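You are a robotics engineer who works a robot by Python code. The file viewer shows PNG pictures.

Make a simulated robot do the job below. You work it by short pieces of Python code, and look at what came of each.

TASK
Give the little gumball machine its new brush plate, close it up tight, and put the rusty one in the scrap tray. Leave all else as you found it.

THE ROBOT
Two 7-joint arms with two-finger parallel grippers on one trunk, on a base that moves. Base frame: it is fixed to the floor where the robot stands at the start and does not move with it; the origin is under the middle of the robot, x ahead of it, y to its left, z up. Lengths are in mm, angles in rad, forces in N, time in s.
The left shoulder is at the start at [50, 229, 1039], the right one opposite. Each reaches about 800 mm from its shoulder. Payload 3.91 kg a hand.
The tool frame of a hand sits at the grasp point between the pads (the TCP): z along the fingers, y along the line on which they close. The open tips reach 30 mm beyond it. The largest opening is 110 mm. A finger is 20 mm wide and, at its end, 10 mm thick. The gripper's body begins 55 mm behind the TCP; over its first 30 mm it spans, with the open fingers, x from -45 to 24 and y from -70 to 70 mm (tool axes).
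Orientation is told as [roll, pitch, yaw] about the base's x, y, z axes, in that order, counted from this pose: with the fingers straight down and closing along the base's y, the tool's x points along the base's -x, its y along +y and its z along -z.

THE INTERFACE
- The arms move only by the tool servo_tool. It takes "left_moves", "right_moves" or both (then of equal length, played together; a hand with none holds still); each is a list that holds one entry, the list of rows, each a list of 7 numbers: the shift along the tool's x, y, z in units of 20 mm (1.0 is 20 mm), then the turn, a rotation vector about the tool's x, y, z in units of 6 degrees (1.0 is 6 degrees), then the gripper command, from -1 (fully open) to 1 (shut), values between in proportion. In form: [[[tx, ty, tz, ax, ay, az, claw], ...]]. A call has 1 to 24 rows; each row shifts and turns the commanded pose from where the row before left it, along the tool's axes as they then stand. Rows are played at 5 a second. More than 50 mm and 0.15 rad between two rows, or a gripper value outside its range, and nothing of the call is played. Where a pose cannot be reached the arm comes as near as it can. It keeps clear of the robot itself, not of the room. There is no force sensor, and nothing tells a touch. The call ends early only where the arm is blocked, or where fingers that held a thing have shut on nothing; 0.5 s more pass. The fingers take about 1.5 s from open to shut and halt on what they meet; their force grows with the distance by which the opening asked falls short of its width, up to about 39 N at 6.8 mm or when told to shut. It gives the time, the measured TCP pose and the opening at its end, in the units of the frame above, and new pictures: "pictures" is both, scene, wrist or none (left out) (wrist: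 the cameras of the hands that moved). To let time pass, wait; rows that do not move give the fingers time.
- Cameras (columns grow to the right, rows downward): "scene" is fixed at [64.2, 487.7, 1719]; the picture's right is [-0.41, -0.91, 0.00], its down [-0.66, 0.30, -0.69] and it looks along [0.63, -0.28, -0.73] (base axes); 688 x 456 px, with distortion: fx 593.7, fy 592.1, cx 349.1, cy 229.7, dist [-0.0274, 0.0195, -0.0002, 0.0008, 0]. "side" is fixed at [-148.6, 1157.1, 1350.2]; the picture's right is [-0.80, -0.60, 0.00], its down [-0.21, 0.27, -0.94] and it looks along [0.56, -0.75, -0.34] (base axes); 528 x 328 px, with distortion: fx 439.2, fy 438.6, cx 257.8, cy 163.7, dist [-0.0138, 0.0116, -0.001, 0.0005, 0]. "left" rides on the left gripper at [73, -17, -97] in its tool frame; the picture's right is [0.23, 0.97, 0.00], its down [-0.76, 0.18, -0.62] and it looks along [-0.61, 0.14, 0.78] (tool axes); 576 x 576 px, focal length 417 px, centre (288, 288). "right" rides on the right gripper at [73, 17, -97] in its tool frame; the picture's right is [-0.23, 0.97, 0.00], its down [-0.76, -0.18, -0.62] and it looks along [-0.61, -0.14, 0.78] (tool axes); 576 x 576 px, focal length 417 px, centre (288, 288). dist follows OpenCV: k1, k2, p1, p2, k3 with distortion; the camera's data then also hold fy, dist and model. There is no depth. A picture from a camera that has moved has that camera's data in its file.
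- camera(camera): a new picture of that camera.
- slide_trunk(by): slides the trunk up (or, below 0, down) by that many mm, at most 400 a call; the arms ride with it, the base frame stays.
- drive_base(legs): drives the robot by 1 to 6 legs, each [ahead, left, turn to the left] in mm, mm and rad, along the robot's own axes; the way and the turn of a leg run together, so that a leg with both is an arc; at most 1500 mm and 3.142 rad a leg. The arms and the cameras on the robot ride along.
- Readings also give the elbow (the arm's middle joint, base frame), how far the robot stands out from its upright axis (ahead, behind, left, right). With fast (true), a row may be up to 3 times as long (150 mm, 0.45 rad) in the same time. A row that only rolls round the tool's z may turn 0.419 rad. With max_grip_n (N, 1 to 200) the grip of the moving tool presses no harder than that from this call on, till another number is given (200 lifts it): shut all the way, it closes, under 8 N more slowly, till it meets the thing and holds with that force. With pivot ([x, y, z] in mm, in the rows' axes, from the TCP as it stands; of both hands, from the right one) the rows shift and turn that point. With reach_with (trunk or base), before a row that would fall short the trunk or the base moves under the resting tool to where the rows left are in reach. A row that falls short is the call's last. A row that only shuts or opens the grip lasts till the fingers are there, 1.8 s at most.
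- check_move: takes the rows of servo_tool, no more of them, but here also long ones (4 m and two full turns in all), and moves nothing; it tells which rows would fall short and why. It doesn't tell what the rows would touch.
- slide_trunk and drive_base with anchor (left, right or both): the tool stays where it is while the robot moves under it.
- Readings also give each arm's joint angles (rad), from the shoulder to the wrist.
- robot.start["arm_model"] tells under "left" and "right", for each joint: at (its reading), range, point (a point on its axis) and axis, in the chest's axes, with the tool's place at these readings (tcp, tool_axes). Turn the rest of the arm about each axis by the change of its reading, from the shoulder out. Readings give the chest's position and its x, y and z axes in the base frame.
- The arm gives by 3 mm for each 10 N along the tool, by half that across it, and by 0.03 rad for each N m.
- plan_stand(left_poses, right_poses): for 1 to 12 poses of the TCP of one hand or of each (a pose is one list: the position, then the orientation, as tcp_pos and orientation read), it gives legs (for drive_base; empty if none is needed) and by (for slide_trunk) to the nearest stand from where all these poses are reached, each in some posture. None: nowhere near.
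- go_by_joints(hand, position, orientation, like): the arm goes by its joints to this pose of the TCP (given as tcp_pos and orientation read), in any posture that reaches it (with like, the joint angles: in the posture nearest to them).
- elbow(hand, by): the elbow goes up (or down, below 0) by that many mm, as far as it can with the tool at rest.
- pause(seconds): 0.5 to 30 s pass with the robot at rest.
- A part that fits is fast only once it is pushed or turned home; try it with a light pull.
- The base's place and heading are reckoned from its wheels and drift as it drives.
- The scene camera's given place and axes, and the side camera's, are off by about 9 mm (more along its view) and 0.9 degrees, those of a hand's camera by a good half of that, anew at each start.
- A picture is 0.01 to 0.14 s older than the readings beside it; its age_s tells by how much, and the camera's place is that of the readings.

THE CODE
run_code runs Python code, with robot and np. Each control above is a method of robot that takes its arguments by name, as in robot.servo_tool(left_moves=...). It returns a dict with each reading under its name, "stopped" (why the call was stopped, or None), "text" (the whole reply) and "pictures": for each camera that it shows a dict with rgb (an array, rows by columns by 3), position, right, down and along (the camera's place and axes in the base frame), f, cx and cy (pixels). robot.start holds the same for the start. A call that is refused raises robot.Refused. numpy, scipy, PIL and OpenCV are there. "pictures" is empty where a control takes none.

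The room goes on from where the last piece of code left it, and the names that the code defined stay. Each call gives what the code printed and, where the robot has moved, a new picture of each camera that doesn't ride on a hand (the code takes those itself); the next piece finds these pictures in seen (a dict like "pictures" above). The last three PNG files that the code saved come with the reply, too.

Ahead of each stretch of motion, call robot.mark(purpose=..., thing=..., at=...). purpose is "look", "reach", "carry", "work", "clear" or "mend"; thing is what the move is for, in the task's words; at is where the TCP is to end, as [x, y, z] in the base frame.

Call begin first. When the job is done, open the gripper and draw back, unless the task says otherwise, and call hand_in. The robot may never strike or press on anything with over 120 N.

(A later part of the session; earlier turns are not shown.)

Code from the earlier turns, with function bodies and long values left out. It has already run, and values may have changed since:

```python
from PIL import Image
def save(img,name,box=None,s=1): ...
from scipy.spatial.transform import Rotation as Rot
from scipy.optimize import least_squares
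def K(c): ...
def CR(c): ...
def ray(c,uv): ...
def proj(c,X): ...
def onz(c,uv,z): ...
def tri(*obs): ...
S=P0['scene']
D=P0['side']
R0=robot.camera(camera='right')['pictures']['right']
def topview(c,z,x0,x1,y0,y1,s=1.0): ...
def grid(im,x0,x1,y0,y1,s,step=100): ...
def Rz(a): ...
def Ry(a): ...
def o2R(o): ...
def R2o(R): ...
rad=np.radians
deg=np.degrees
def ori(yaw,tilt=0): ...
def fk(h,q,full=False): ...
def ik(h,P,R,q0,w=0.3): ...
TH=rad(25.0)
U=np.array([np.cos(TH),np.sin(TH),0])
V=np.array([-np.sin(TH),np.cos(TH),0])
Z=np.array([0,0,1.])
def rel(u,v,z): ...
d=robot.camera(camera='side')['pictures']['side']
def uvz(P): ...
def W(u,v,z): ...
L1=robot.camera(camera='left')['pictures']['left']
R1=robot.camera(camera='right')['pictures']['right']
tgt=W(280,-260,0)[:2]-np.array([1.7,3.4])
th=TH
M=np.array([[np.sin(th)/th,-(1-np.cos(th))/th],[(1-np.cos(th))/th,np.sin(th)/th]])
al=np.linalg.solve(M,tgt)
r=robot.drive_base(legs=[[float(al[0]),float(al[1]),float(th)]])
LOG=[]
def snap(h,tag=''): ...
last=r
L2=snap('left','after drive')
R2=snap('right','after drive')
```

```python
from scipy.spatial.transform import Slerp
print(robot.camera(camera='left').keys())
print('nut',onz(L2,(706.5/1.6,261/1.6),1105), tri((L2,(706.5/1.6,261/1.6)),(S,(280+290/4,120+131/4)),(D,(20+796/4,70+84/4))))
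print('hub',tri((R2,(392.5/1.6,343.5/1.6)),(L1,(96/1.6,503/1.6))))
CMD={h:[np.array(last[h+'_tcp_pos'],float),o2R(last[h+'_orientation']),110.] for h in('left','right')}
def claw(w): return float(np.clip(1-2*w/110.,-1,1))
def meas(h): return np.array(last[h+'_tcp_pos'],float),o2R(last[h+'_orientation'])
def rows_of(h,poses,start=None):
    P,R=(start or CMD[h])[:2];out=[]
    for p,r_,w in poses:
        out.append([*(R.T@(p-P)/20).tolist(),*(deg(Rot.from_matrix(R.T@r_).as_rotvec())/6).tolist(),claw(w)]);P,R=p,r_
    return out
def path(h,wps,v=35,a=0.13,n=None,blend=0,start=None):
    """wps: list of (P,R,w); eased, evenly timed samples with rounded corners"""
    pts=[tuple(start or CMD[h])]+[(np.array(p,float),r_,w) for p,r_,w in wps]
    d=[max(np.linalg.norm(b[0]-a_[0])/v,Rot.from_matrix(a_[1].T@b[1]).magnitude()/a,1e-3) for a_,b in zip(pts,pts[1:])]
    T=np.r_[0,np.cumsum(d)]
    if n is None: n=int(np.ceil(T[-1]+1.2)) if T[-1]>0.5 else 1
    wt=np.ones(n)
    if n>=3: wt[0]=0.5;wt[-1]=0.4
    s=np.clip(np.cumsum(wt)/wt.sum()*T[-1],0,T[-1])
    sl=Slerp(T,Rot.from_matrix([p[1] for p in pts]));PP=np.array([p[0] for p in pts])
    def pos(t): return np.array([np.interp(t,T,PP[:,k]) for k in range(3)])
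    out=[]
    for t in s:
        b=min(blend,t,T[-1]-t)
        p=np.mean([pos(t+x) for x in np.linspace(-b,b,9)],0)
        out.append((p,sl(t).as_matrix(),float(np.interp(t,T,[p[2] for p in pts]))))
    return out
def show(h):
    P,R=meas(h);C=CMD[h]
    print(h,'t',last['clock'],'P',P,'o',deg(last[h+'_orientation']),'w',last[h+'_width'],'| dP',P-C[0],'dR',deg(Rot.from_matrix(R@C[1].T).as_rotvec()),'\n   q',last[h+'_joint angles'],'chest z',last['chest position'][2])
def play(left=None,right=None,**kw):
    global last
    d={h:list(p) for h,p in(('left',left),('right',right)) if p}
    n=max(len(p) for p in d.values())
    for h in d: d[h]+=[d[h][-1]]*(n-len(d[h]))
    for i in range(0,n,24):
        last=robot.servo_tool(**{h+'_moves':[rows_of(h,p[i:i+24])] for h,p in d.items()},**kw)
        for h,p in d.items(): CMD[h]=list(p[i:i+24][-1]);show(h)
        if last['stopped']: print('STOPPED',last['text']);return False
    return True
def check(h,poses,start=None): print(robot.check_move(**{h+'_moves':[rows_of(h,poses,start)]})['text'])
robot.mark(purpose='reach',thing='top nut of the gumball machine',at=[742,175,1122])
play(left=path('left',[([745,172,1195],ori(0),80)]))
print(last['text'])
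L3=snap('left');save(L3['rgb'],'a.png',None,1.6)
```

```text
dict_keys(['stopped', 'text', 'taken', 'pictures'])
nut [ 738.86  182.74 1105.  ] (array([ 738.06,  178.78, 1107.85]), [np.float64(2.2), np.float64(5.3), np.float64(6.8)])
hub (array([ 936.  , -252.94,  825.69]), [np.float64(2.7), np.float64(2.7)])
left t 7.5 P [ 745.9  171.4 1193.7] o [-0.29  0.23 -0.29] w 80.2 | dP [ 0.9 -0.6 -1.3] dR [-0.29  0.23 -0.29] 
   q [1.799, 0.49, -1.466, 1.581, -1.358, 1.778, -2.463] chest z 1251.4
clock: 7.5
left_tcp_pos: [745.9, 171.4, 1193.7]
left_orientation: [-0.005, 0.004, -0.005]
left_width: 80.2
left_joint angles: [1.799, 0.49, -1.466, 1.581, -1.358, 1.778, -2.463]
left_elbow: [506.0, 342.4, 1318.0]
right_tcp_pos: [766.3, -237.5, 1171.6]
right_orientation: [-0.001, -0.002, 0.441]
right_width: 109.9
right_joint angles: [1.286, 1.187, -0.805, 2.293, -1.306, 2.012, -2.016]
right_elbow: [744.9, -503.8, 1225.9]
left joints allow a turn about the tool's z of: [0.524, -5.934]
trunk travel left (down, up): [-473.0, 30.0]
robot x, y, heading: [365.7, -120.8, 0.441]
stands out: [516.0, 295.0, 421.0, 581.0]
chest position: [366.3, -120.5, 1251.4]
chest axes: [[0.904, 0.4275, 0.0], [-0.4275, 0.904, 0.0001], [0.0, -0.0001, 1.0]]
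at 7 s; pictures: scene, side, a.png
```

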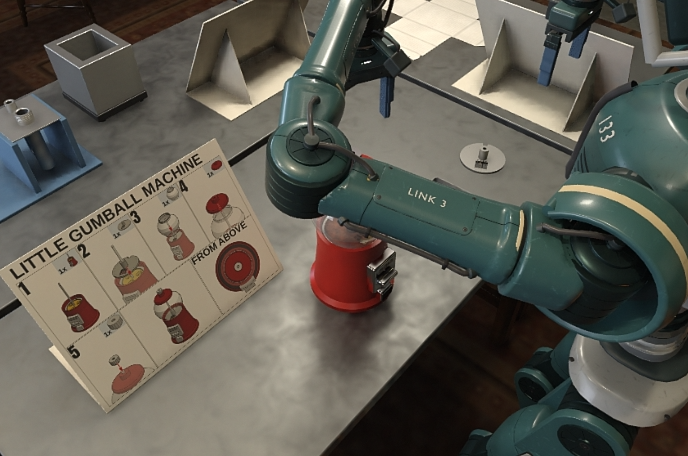

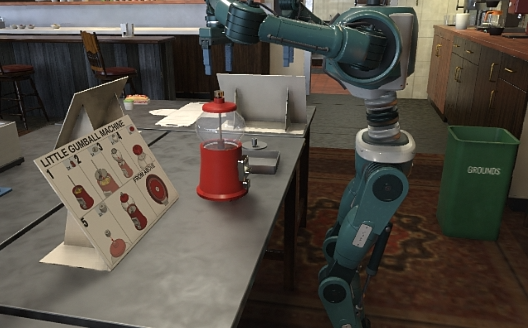

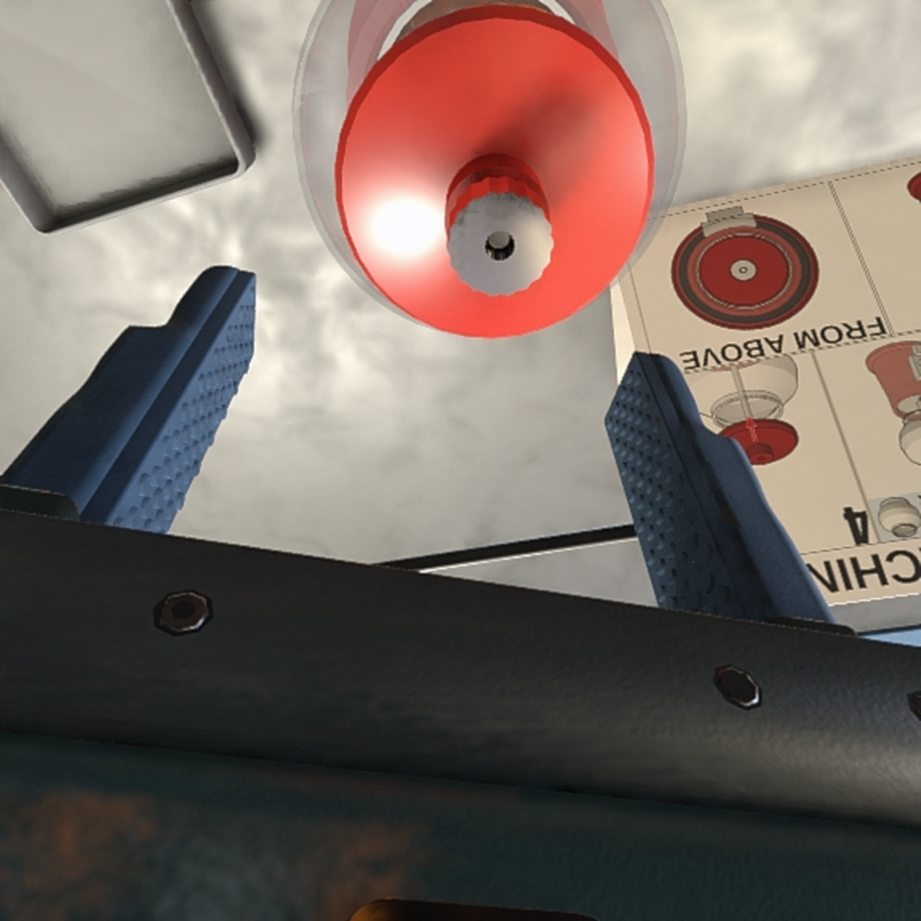

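```python
for c in LOG:
    print(c['h'],c['R'].T@(c['position']-c['P']),(CR(c)@c['R']).round(4).tolist())
def nomcam(h):
    s=1 if h=='left' else -1
    return dict(position=np.array([73,-17*s,-97.]),right=np.array([0.2262*s,0.9741,0]),down=np.array([-0.7628,0.1772*s,-0.622]),along=np.array([-0.606,0.1407*s,0.783]),f=416.7,cx=288,cy=288)
for w in(109.9,80.2):
    print(proj(nomcam('left'),[[10,-w/2,30],[-10,-w/2,30],[10,w/2,30],[-10,w/2,30]])*1.6)
print(proj(nomcam('right'),[[10,-55,30],[-10,-55,30],[10,55,30],[-10,55,30]])*1.6)
print(tri((L2,(706.5/1.6,261/1.6)),(L3,(500/1.6,245.5/1.6))))
def crops(lst,name,s=6,hw=40):
    ims=[np.array(Image.fromarray(c['rgb']).crop((int(u)-hw,int(v)-hw,int(u)+hw,int(v)+hw)).resize((2*hw*s,2*hw*s),Image.BICUBIC)) for c,(u,v) in lst]
    if len(ims)%2: ims.append(ims[-1]*0)
    save(np.vstack([np.hstack(ims[i:i+2]) for i in range(0,len(ims),2)]),name)
crops([(L2,(110,190)),(L2,(430,250)),(L3,(160,195)),(L3,(390,240))],'a.png')
save(seen['side']['rgb'],'b.png',(180,30,260,130),10)
crops([(L2,(440,155)),(L3,(312,145))],'c.png',6,55)
```

```text
left [ 73.05 -16.4  -97.96] [[0.2282, 0.9736, 0.001], [-0.7621, 0.1792, -0.6222], [-0.606, 0.1412, 0.7829]]
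right [ 72.24  16.29 -97.16] [[-0.2261, 0.9741, 0.0004], [-0.7625, -0.1768, -0.6225], [-0.6062, -0.1411, 0.7826]]
left [ 73.61 -16.65 -97.32] [[0.2275, 0.9739, -0.001], [-0.7613, 0.1772, -0.6236], [-0.6071, 0.1426, 0.7817]]
[[202.65 270.97]
 [203.43 357.35]
 [712.77 378.72]
 [674.8  448.57]]
[[278.44 286.98]
 [272.94 370.8 ]
 [650.17 365.5 ]
 [616.51 437.29]]
[[208.62 378.77]
 [246.61 448.61]
 [719.21 270.92]
 [718.41 357.3 ]]
(array([ 738.16,  181.64, 1106.02]), [np.float64(0.8), np.float64(0.8)])
at 7 s; pictures: a.png, b.png, c.png
```

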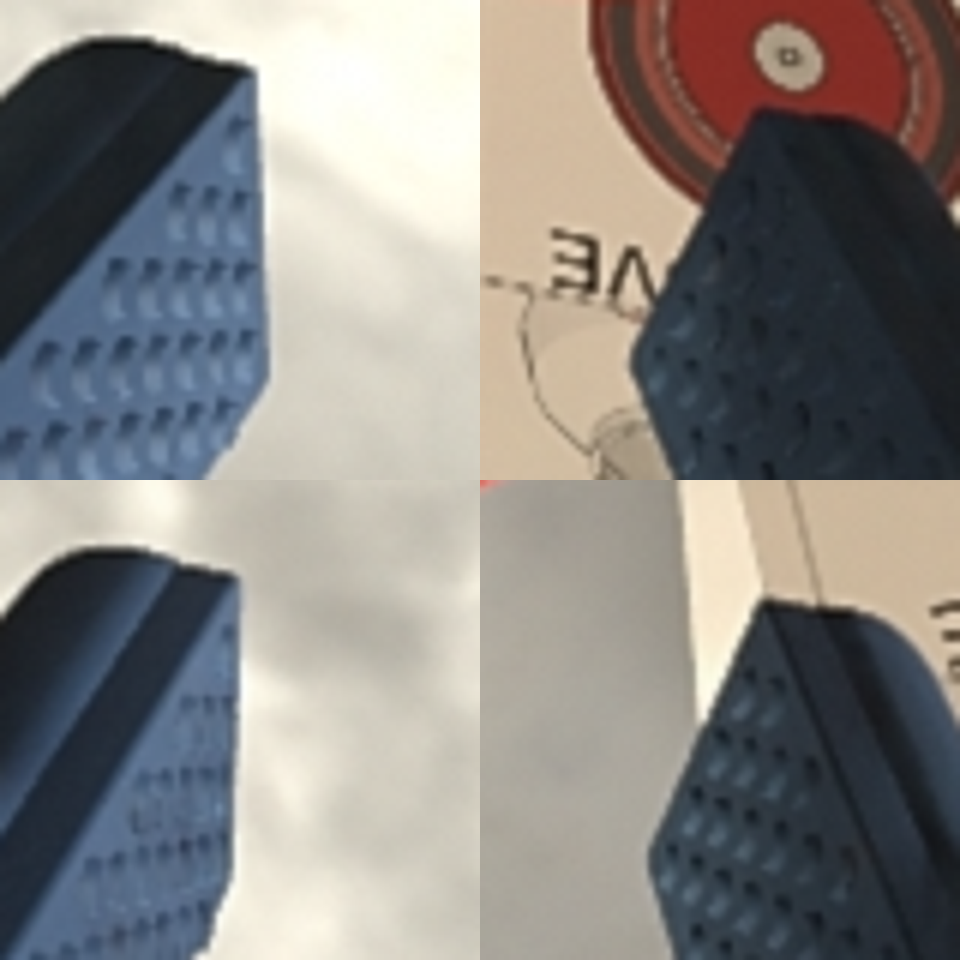

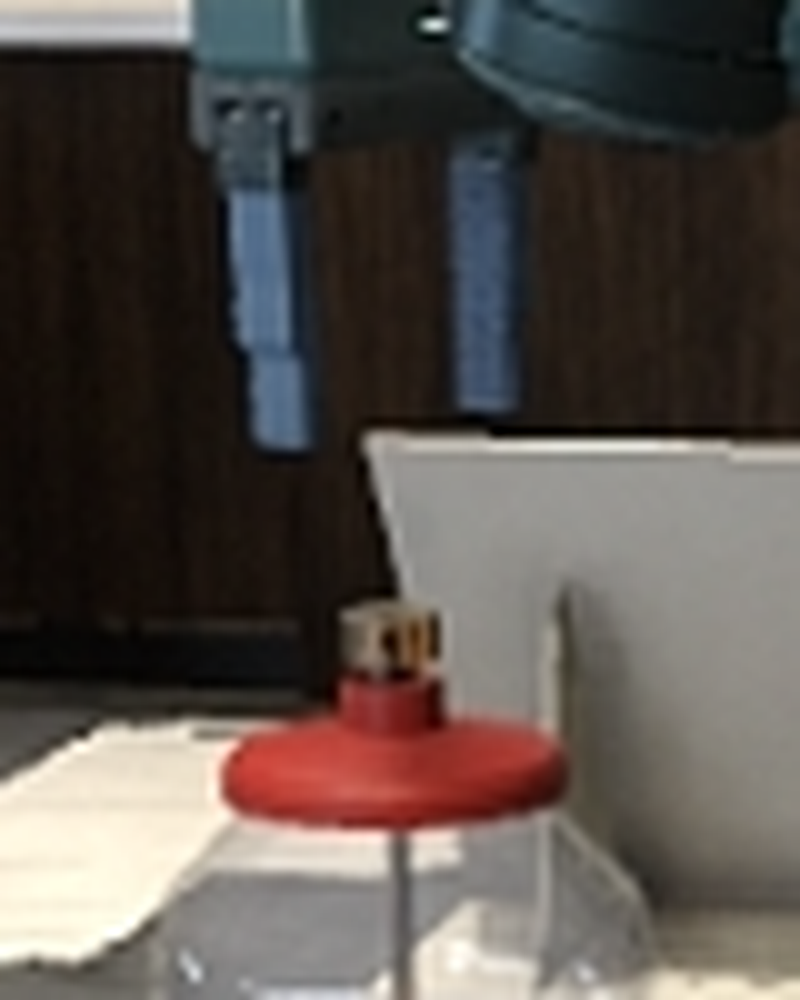

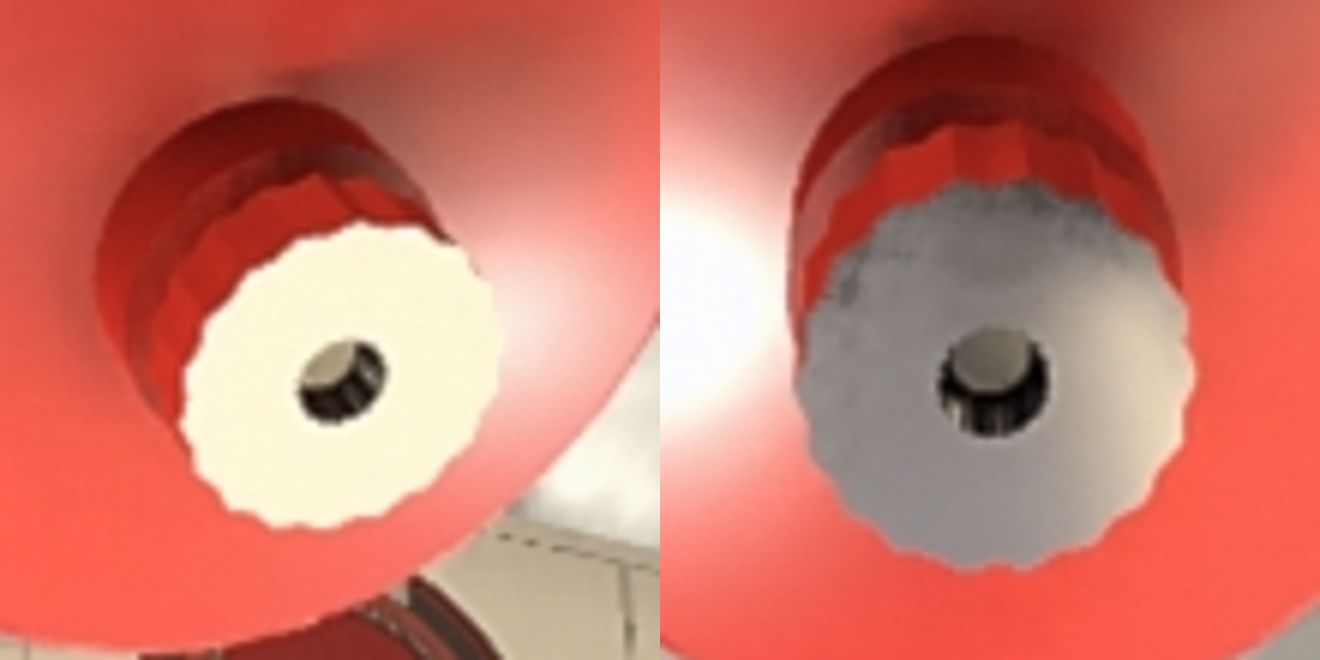

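```python
def orth(M): u,_,vt=np.linalg.svd(M);return u@vt
NOM={h:(nomcam(h)['position'],orth(CR(nomcam(h)))) for h in('left','right')}
CAL={'left':np.zeros(6),'right':np.zeros(6)}
def toolcam(h,x=None):
    x=CAL[h] if x is None else x
    M=NOM[h][1]@Rot.from_rotvec(rad(x[3:6])).as_matrix().T
    return dict(position=NOM[h][0]+x[:3],right=M[0],down=M[1],along=M[2],f=416.7,cx=288,cy=288)
def toolpose(c):
    h=c['h'];R=orth(CR(c)).T@NOM[h][1];P=c['position']-R@NOM[h][0]
    return (P+c['P'])/2,orth(R+c['R'])
def cc(c,x=None):
    P,R=toolpose(c);t=toolcam(c['h'],x)
    return dict(c,position=P+R@t['position'],right=R@t['right'],down=R@t['down'],along=R@t['along'])
def tips(w): return np.array([[10,-w/2,30],[-10,-w/2,30],[10,w/2,30],[-10,w/2,30]])
FT={'left':[(109.9,[(112.5,161.3),(115,214.2),(436.2,228),(415,270.8)]),(80.2,[(160,171.2),(159,221.7),(396.7,219.5),(377.5,264.2)])],
    'right':[(109.9,(np.array([(239,373),(272,440),(746,264),(743,347)])/1.6).tolist())]}
def ftres(h,x): return np.concatenate([(proj(toolcam(h,x),tips(w))-np.array(uv)).ravel()/0.7 for w,uv in FT[h]]+[x[:3]/3,x[3:6]/0.3])
for h in CAL:
    s=least_squares(lambda x:ftres(h,x),np.zeros(6));CAL[h]=s.x;print(h,s.x,s.fun)
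n2=(385+342/6,100+380/6);n3=(257+(993-660)/6,90+381/6)
print(tri((cc(L2),n2),(cc(L3),n3)))
for z in(1100,1105,1110): print(onz(cc(L2),n2,z),onz(cc(L3),n3,z))
P,R=meas('left');print(proj(D,P+tips(80.2)@R.T),proj(D,[[738,185,1105],[738,185,1087]]))
```

```text
left [-1.3   4.63 -0.13 -0.06 -0.39  0.37] [ 0.35 -1.82 -0.11  1.42  0.88 -1.29 -1.82  1.43  1.2  -1.74 -0.09  2.62  0.44 -0.92 -1.1   0.85 -0.43  1.54 -0.04 -0.21 -1.3   1.22]
right [ 1.01 -5.62 -2.12  0.02 -0.14  0.18] [-1.03 -1.29  1.4   1.   -0.3  -1.15 -0.09  1.65  0.34 -1.87 -0.71  0.08 -0.45  0.6 ]
(array([ 739.35,  184.98, 1110.71]), [np.float64(0.6), np.float64(0.6)])
[ 740.74  191.31 1100.  ] [ 742.66  186.12 1100.  ]
[ 740.31  188.54 1105.  ] [ 740.87  185.44 1105.  ]
[ 739.87  185.77 1110.  ] [ 739.08  184.76 1110.  ]
[[227.9   68.8 ]
 [222.95  68.28]
 [209.78  72.02]
 [204.76  71.45]] [[216.02  90.67]
 [216.22  96.62]]
at 7 s; pictures: none, as the robot has not moved
```

```python
robot.mark(purpose='reach',thing='top nut of the gumball machine',at=[739,185,1127])
play(left=path('left',[([739.0,185.2,1150],ori(-20),50)]))
L4=snap('left');save(L4['rgb'],'a.png',None,1.6)
print(proj(cc(L4),[739.3,185,1111]))
crops([(L4,(205,205)),(L4,(350,235)),(L4,proj(cc(L4),[739.3,185,1111])[0])],'b.png',6,50)
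```

```text
left t 8.6 P [ 740.3  184.8 1147.6] o [ -0.29   0.11 -20.  ] w 50.1 | dP [ 1.3 -0.4 -2.4] dR [-0.23  0.21  0.  ] 
   q [1.707, 0.548, -1.48, 1.653, -1.435, 1.723, -2.813] chest z 1251.4
[[276.93 207.92]]
at 9 s; pictures: scene, side, a.png, b.png
```

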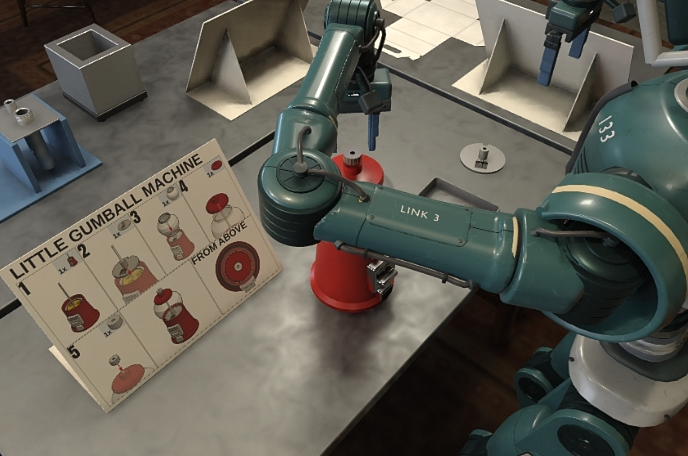

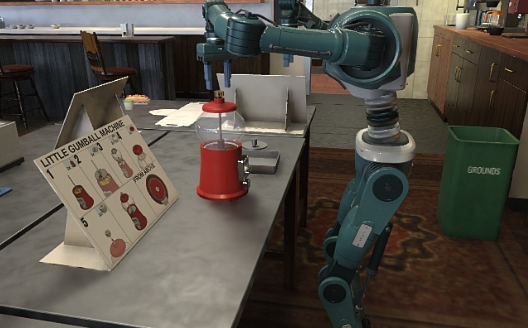

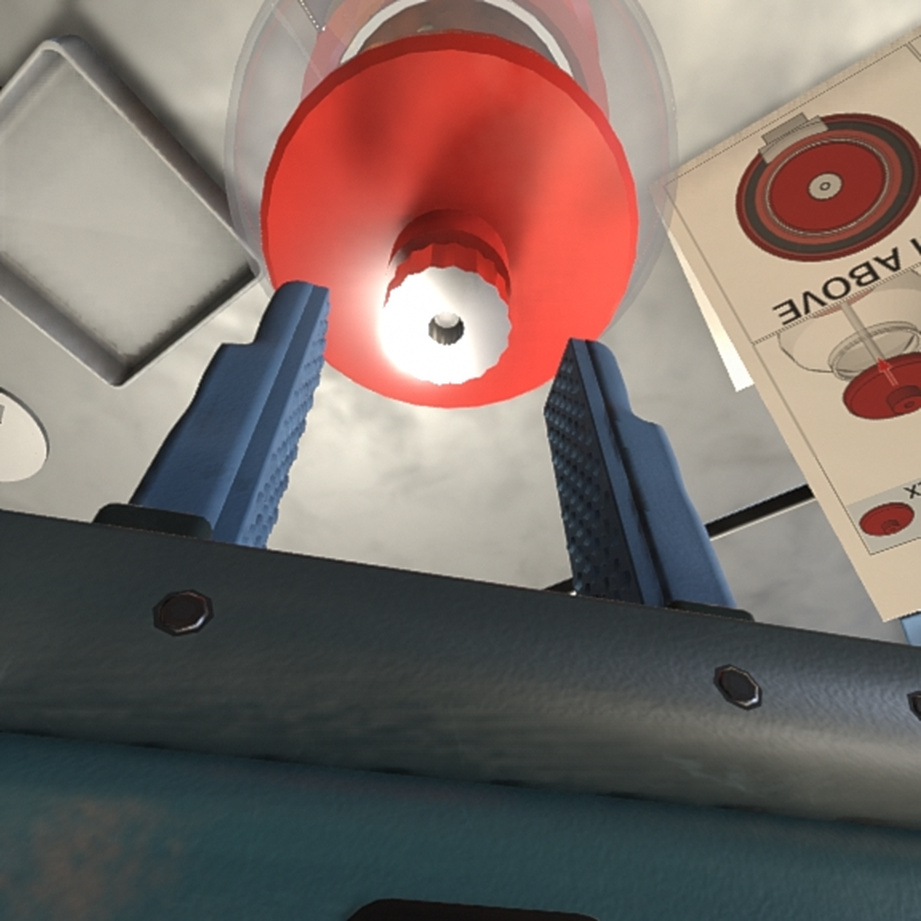

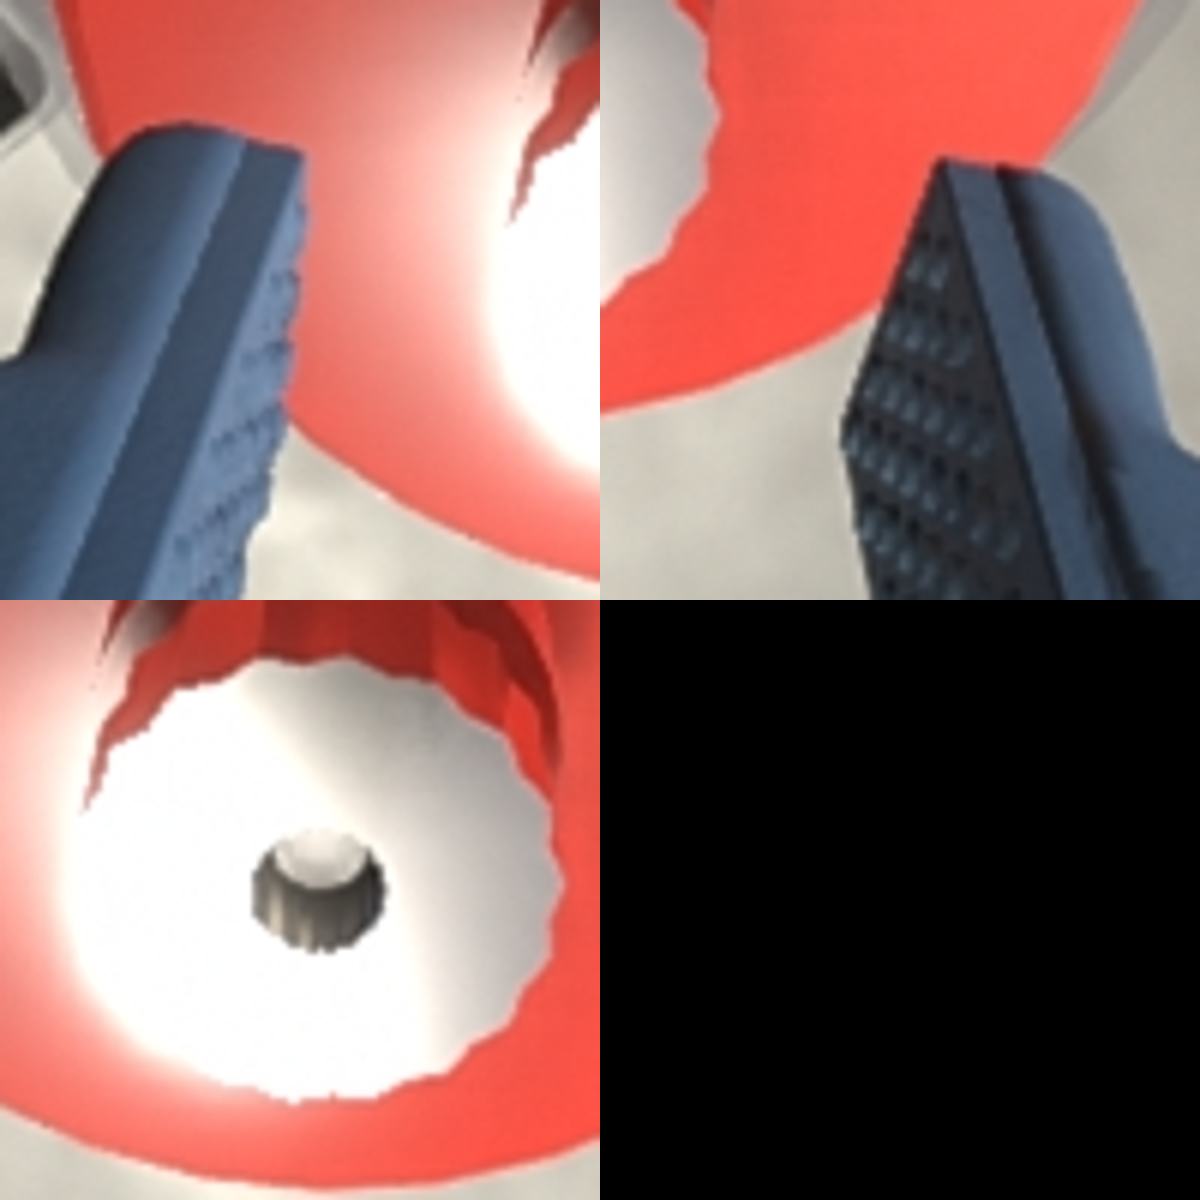

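```python
FT['left'].append((50.1,[(155+305/6,155+153/6),(155+280/6,155+440/6),(300+340/6,185+156/6),(300+239/6,185+437/6)]))
n4=(279,205)
OBS=[(L2,n2,2.5),(L3,n3,1.5),(L4,n4,1.5)]
def f(x): return np.concatenate([ftres('left',x[:6])]+[(proj(cc(c,x[:6]),x[6:9])[0]-uv)/s for c,uv,s in OBS])
s=least_squares(f,np.r_[CAL['left'],739,185,1111]);print(s.x,s.fun[-6:]);CAL['left']=s.x[:6];NUT=s.x[6:9]
c=cc(L4)
print('dia',2*np.linalg.norm(onz(c,(226+565/6,157+283/6),NUT[2])-onz(c,n4,NUT[2])),'hole',np.linalg.norm(onz(c,(226+250/6,205),NUT[2])-onz(c,(226+387/6,205),NUT[2])))
def zonaxis(c,uv,A,r=0):
    o,v=ray(c,uv);d=np.linalg.norm(np.array(A[:2])-o[:2])-r
    return o[2]+v[2]/np.linalg.norm(v[:2])*d
A4=onz(c,n4,NUT[2]);print(A4)
print('nut bottom',zonaxis(c,(447/1.6,242/1.6),A4,15),'rod top',zonaxis(c,(279,157+288/6),A4,-3.2),'knob foot',zonaxis(c,(450/1.6,209/1.6),A4,15))
print(onz(c,n4,1109),onz(c,n4,1111),onz(c,n4,1113))
```

```text
[  -1.1     5.06    0.2     0.09   -0.54    0.4   740.12  185.42 1107.69] [-0.39 -0.82  0.67  0.14 -0.25  0.2 ]
dia 30.15867049476543 hole 8.37735831701372
[ 740.02  185.57 1107.69]
nut bottom 1094.4735553784556 rod top 1101.5772314706355 knob foot 1071.5909018571017
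[ 739.34  185.7  1109.  ] [ 738.31  185.9  1111.  ] [ 737.28  186.09 1113.  ]
at 9 s; pictures: none, as the robot has not moved
```

```python
def sync(h):
    P,R=meas(h);CMD[h][0]=P;CMD[h][1]=R
def hold(h,w,n=1,at=None):
    p=at or CMD[h];return [(p[0],p[1],w)]*n
sync('left')
p=path('left',[([739.3,185.7,1126],ori(-20),50)],v=12)
play(left=p+hold('left',0,1,p[-1]))
print(last['text'])
L5=snap('left');save(L5['rgb'],'a.png',None,1.6)
d=snap('side');save(d['rgb'],'b.png',(170,50,290,210),6)
```

```text
left t 10.4 P [ 739.5  184.5 1128.4] o [  0.29   0.06 -20.  ] w 29.1 | dP [ 0.2 -1.2  2.4] dR [ 0.29 -0.04  0.  ] 
   q [1.674, 0.555, -1.499, 1.672, -1.473, 1.688, -2.806] chest z 1251.4
clock: 10.4
left_tcp_pos: [739.5, 184.5, 1128.4]
left_orientation: [0.005, 0.001, -0.349]
left_width: 29.1
left_joint angles: [1.674, 0.555, -1.499, 1.672, -1.473, 1.688, -2.806]
left_elbow: [498.9, 354.7, 1279.3]
right_tcp_pos: [766.1, -237.7, 1171.5]
right_orientation: [-0.001, -0.002, 0.441]
right_width: 109.9
right_joint angles: [1.286, 1.187, -0.805, 2.293, -1.306, 2.012, -2.016]
right_elbow: [744.9, -503.8, 1225.9]
left joints allow a turn about the tool's z of: [0.175, -6.109]
trunk travel left (down, up): [-473.0, 30.0]
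robot x, y, heading: [365.7, -120.8, 0.441]
stands out: [525.0, 295.0, 436.0, 581.0]
chest position: [366.1, -120.7, 1251.4]
chest axes: [[0.904, 0.4274, 0.0002], [-0.4274, 0.904, 0.0002], [-0.0001, -0.0003, 1.0]]
at 10 s; pictures: scene, side, a.png, b.png
```

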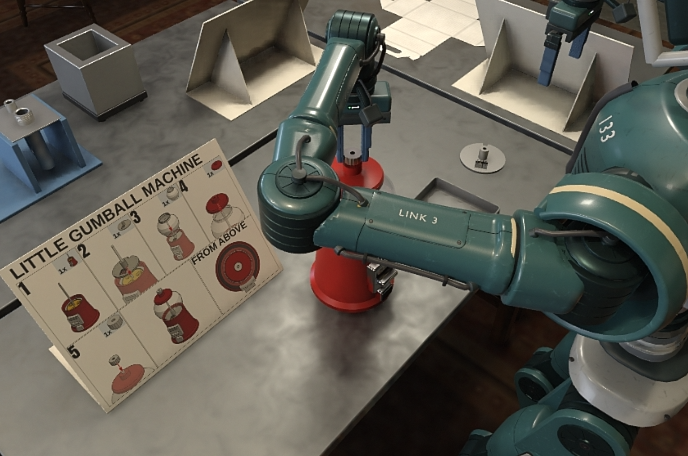

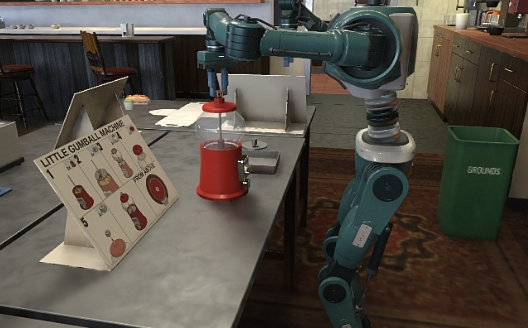

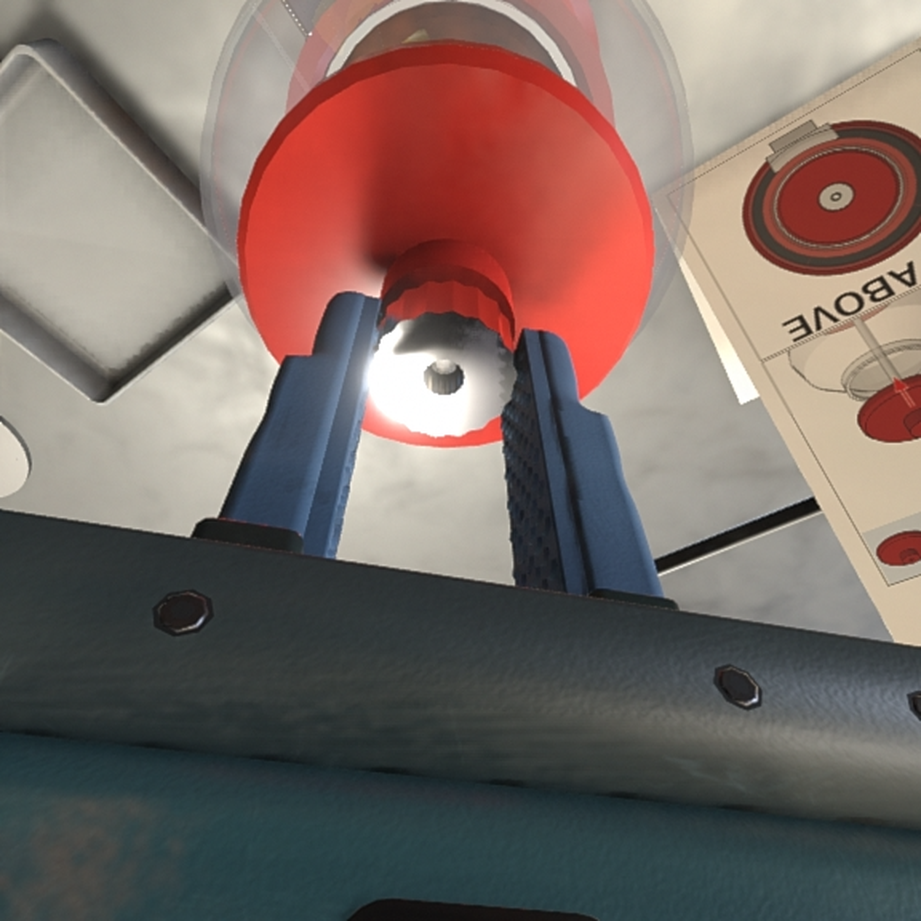

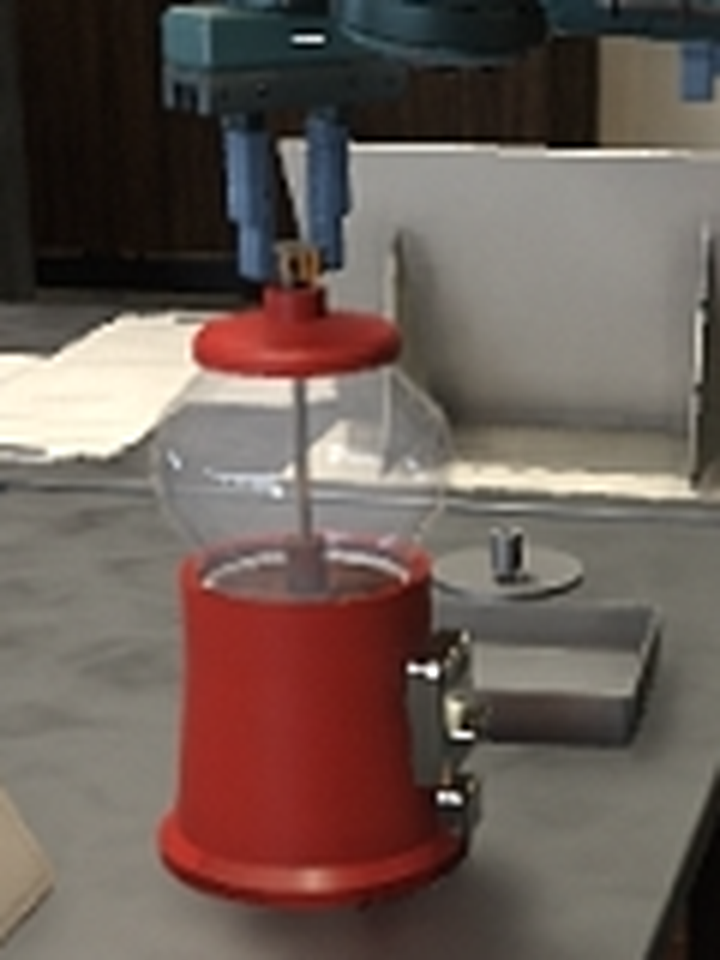

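```python
# restore the integrated command
CMD['left'][0]=np.array([738.0,186.1,1128.4]);CMD['left'][1]=Rot.from_rotvec(rad([0.23,-0.21,0])).as_matrix()@ori(-20)
S5=snap('scene');D5=d
robot.mark(purpose='work',thing='top nut: unscrew',at=[739,185,1129])
play(left=path('left',[([738.8,185.5,1128.5],ori(0),0)],a=0.1))
L6=snap('left');save(L6['rgb'],'a.png',None,1.6)
S6=snap('scene');D6=snap('side')
def pair(a,b,box,name,s=5):
    save(np.hstack([a['rgb'][box[1]:box[3],box[0]:box[2]],b['rgb'][box[1]:box[3],box[0]:box[2]]]),name,None,s)
pair(S5,S6,(300,140,410,320),'b.png');pair(D5,D6,(180,60,270,210),'c.png',6)
```

```text
left t 11.7 P [ 739.6  185.  1128.5] o [ 0.23  0.11 -0.17] w 29.1 | dP [ 0.8 -0.5  0. ] dR [ 0.23  0.11 -0.17] 
   q [1.676, 0.555, -1.503, 1.67, -1.47, 1.688, -2.463] chest z 1251.4
at 12 s; pictures: scene, side, a.png, b.png, c.png
```

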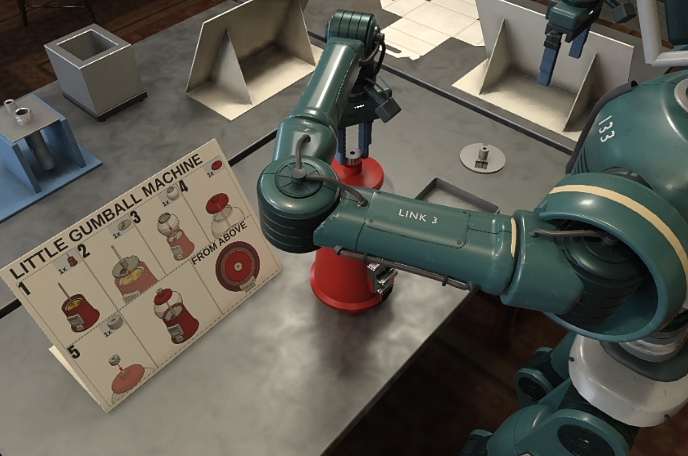

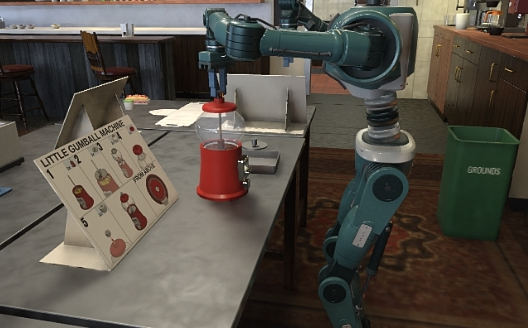

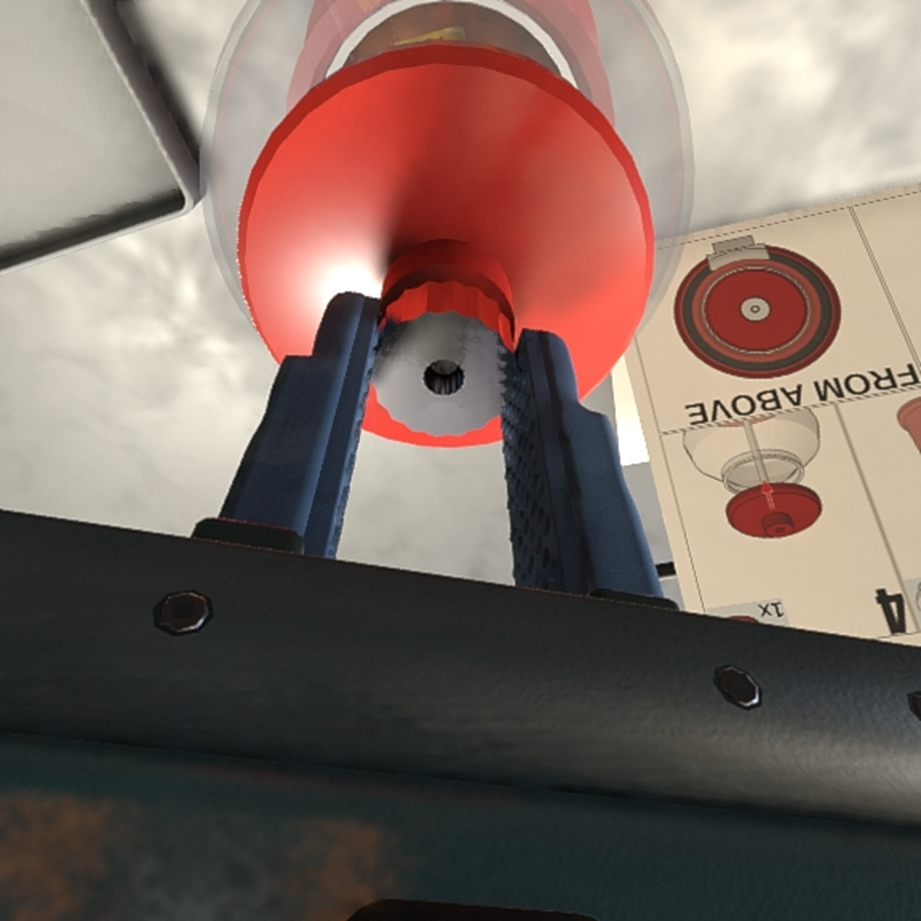

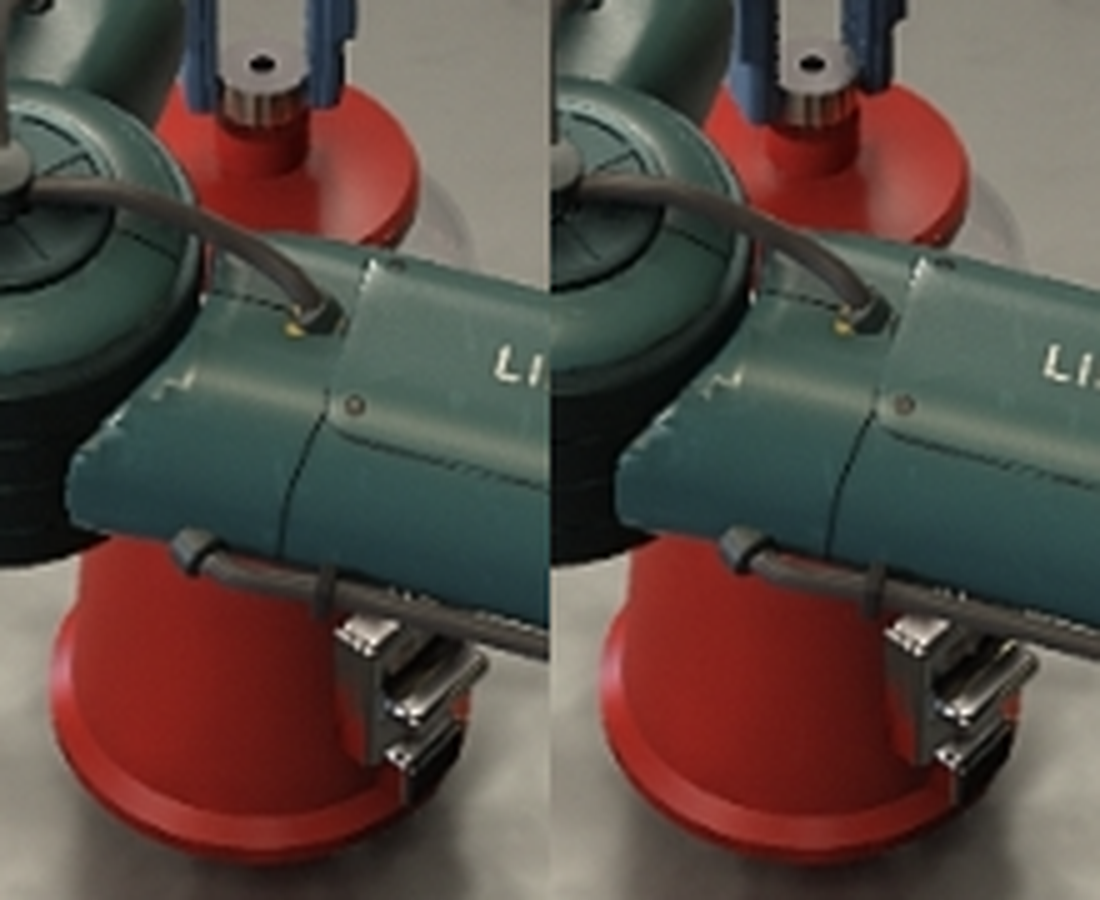

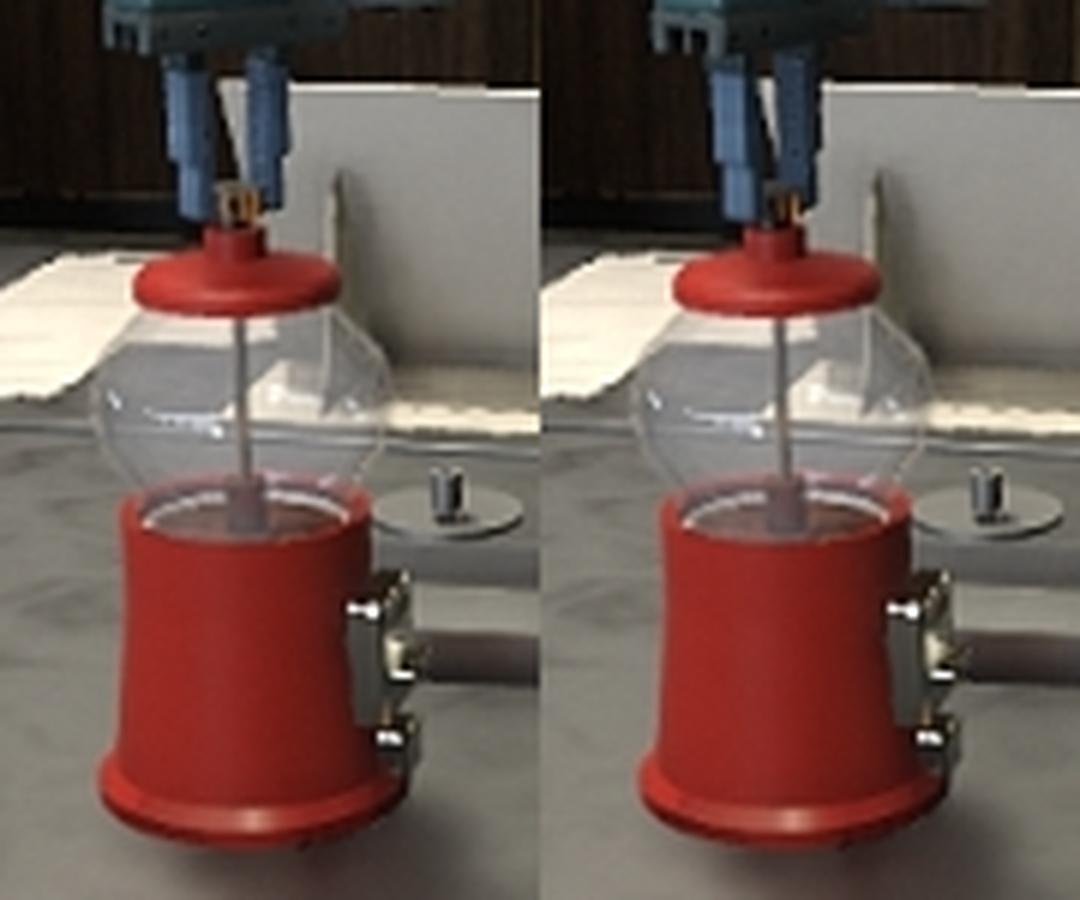

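```python
def twist(h,y0,y1,dz,w=0,step=20,xy=None):
    n=int(np.ceil(abs(y1-y0)/step+1.1));wt=np.ones(n);wt[0]=0.5;wt[-1]=0.4;s=np.cumsum(wt)/wt.sum()
    P=CMD[h][0].copy();d=np.array([0,0,dz],float)
    if xy is not None: d[:2]=np.array(xy)-P[:2]
    return [(P+d*t,ori(y0+(y1-y0)*t),w) for t in s]
try:
    play(left=twist('left',0,160,1.2))
except robot.Refused as e: print('refused',e)
L7=snap('left');save(L7['rgb'],'a.png',None,1.6)
pair(L6,L7,(210,130,350,300),'b.png',5)
```

```text
left t 14.0 P [ 737.1  185.2 1127.2] o [  0.11  -0.29 160.03] w 29.1 | dP [-1.7 -0.3 -2.5] dR [-0.01  0.31  0.03] 
   q [1.761, 0.559, -1.618, 1.672, -1.398, 1.613, 0.323] chest z 1252.5
at 14 s; pictures: scene, side, a.png, b.png
```

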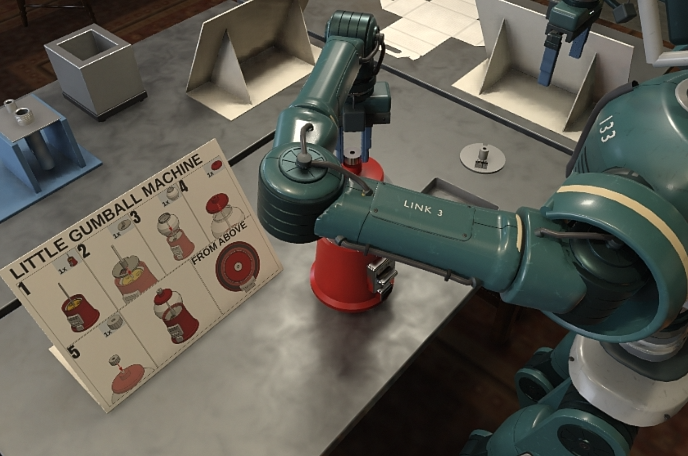

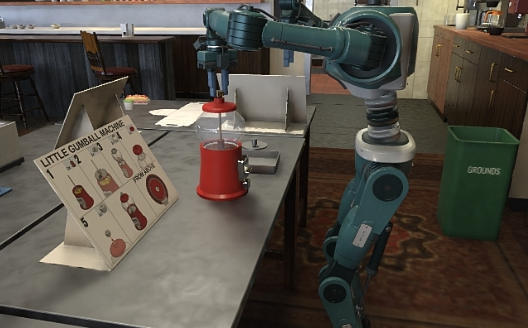

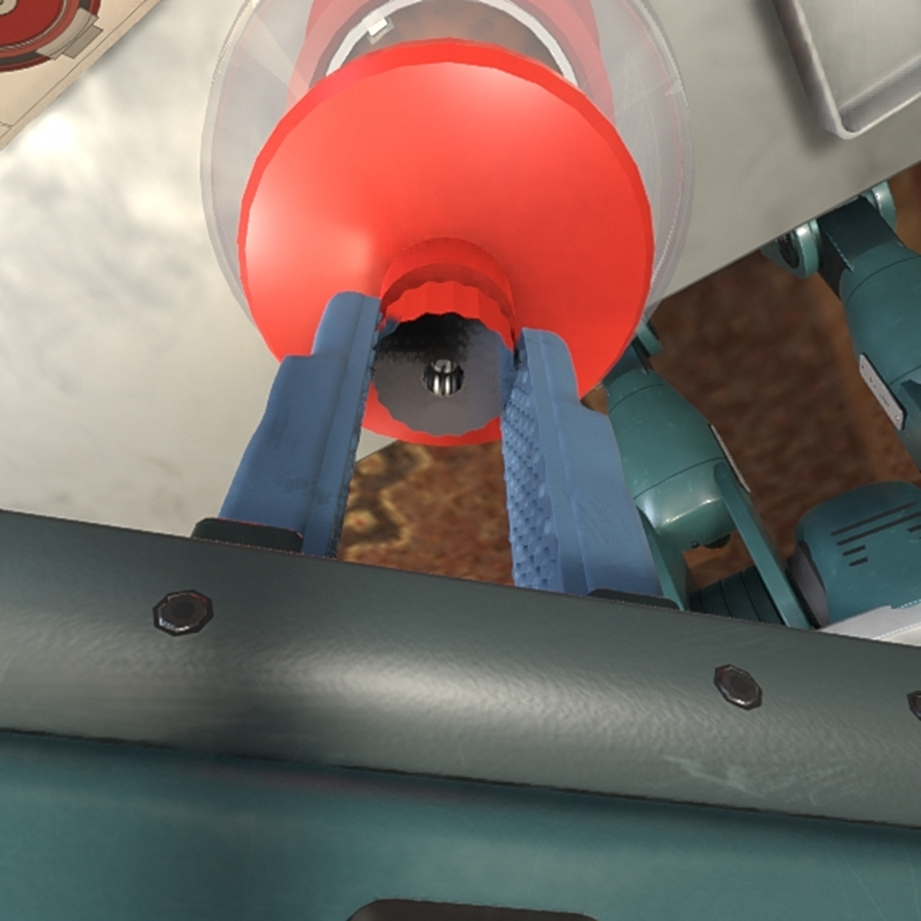

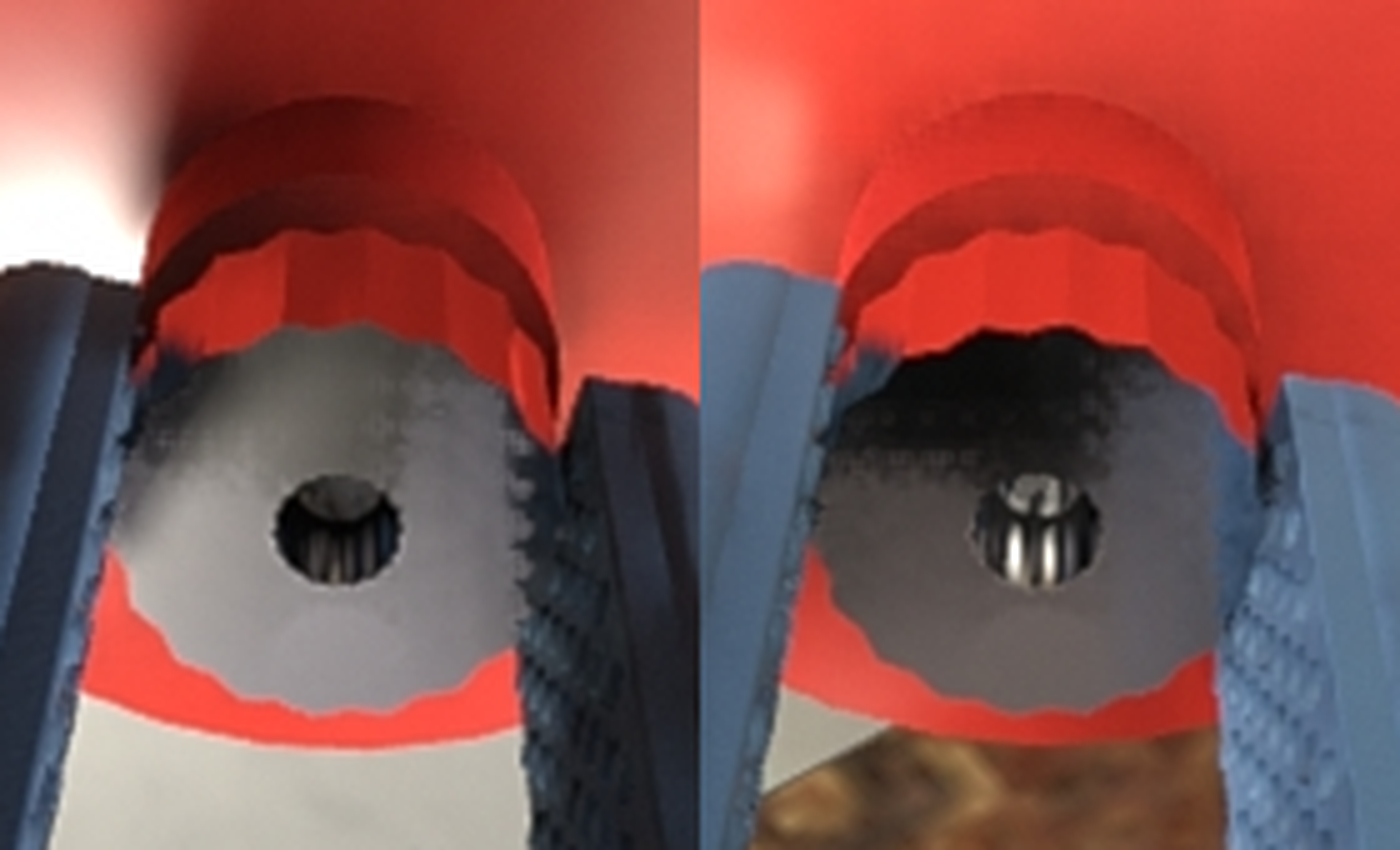

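```python
play(left=twist('left',160,305,1.6))
L8=snap('left');save(L8['rgb'],'a.png',None,1.6)
pair(L6,L8,(210,130,350,300),'b.png',5)
```

```text
left t 16.2 P [ 737.5  183.5 1129.3] o [ -0.11  -0.17 -54.83] w 29.1 | dP [-1.3 -2.  -2. ] dR [-0.21 -0.01  0.17] 
   q [1.878, 0.546, -1.772, 1.674, -1.311, 1.504, 2.834] chest z 1254.1
at 16 s; pictures: scene, side, a.png, b.png
```

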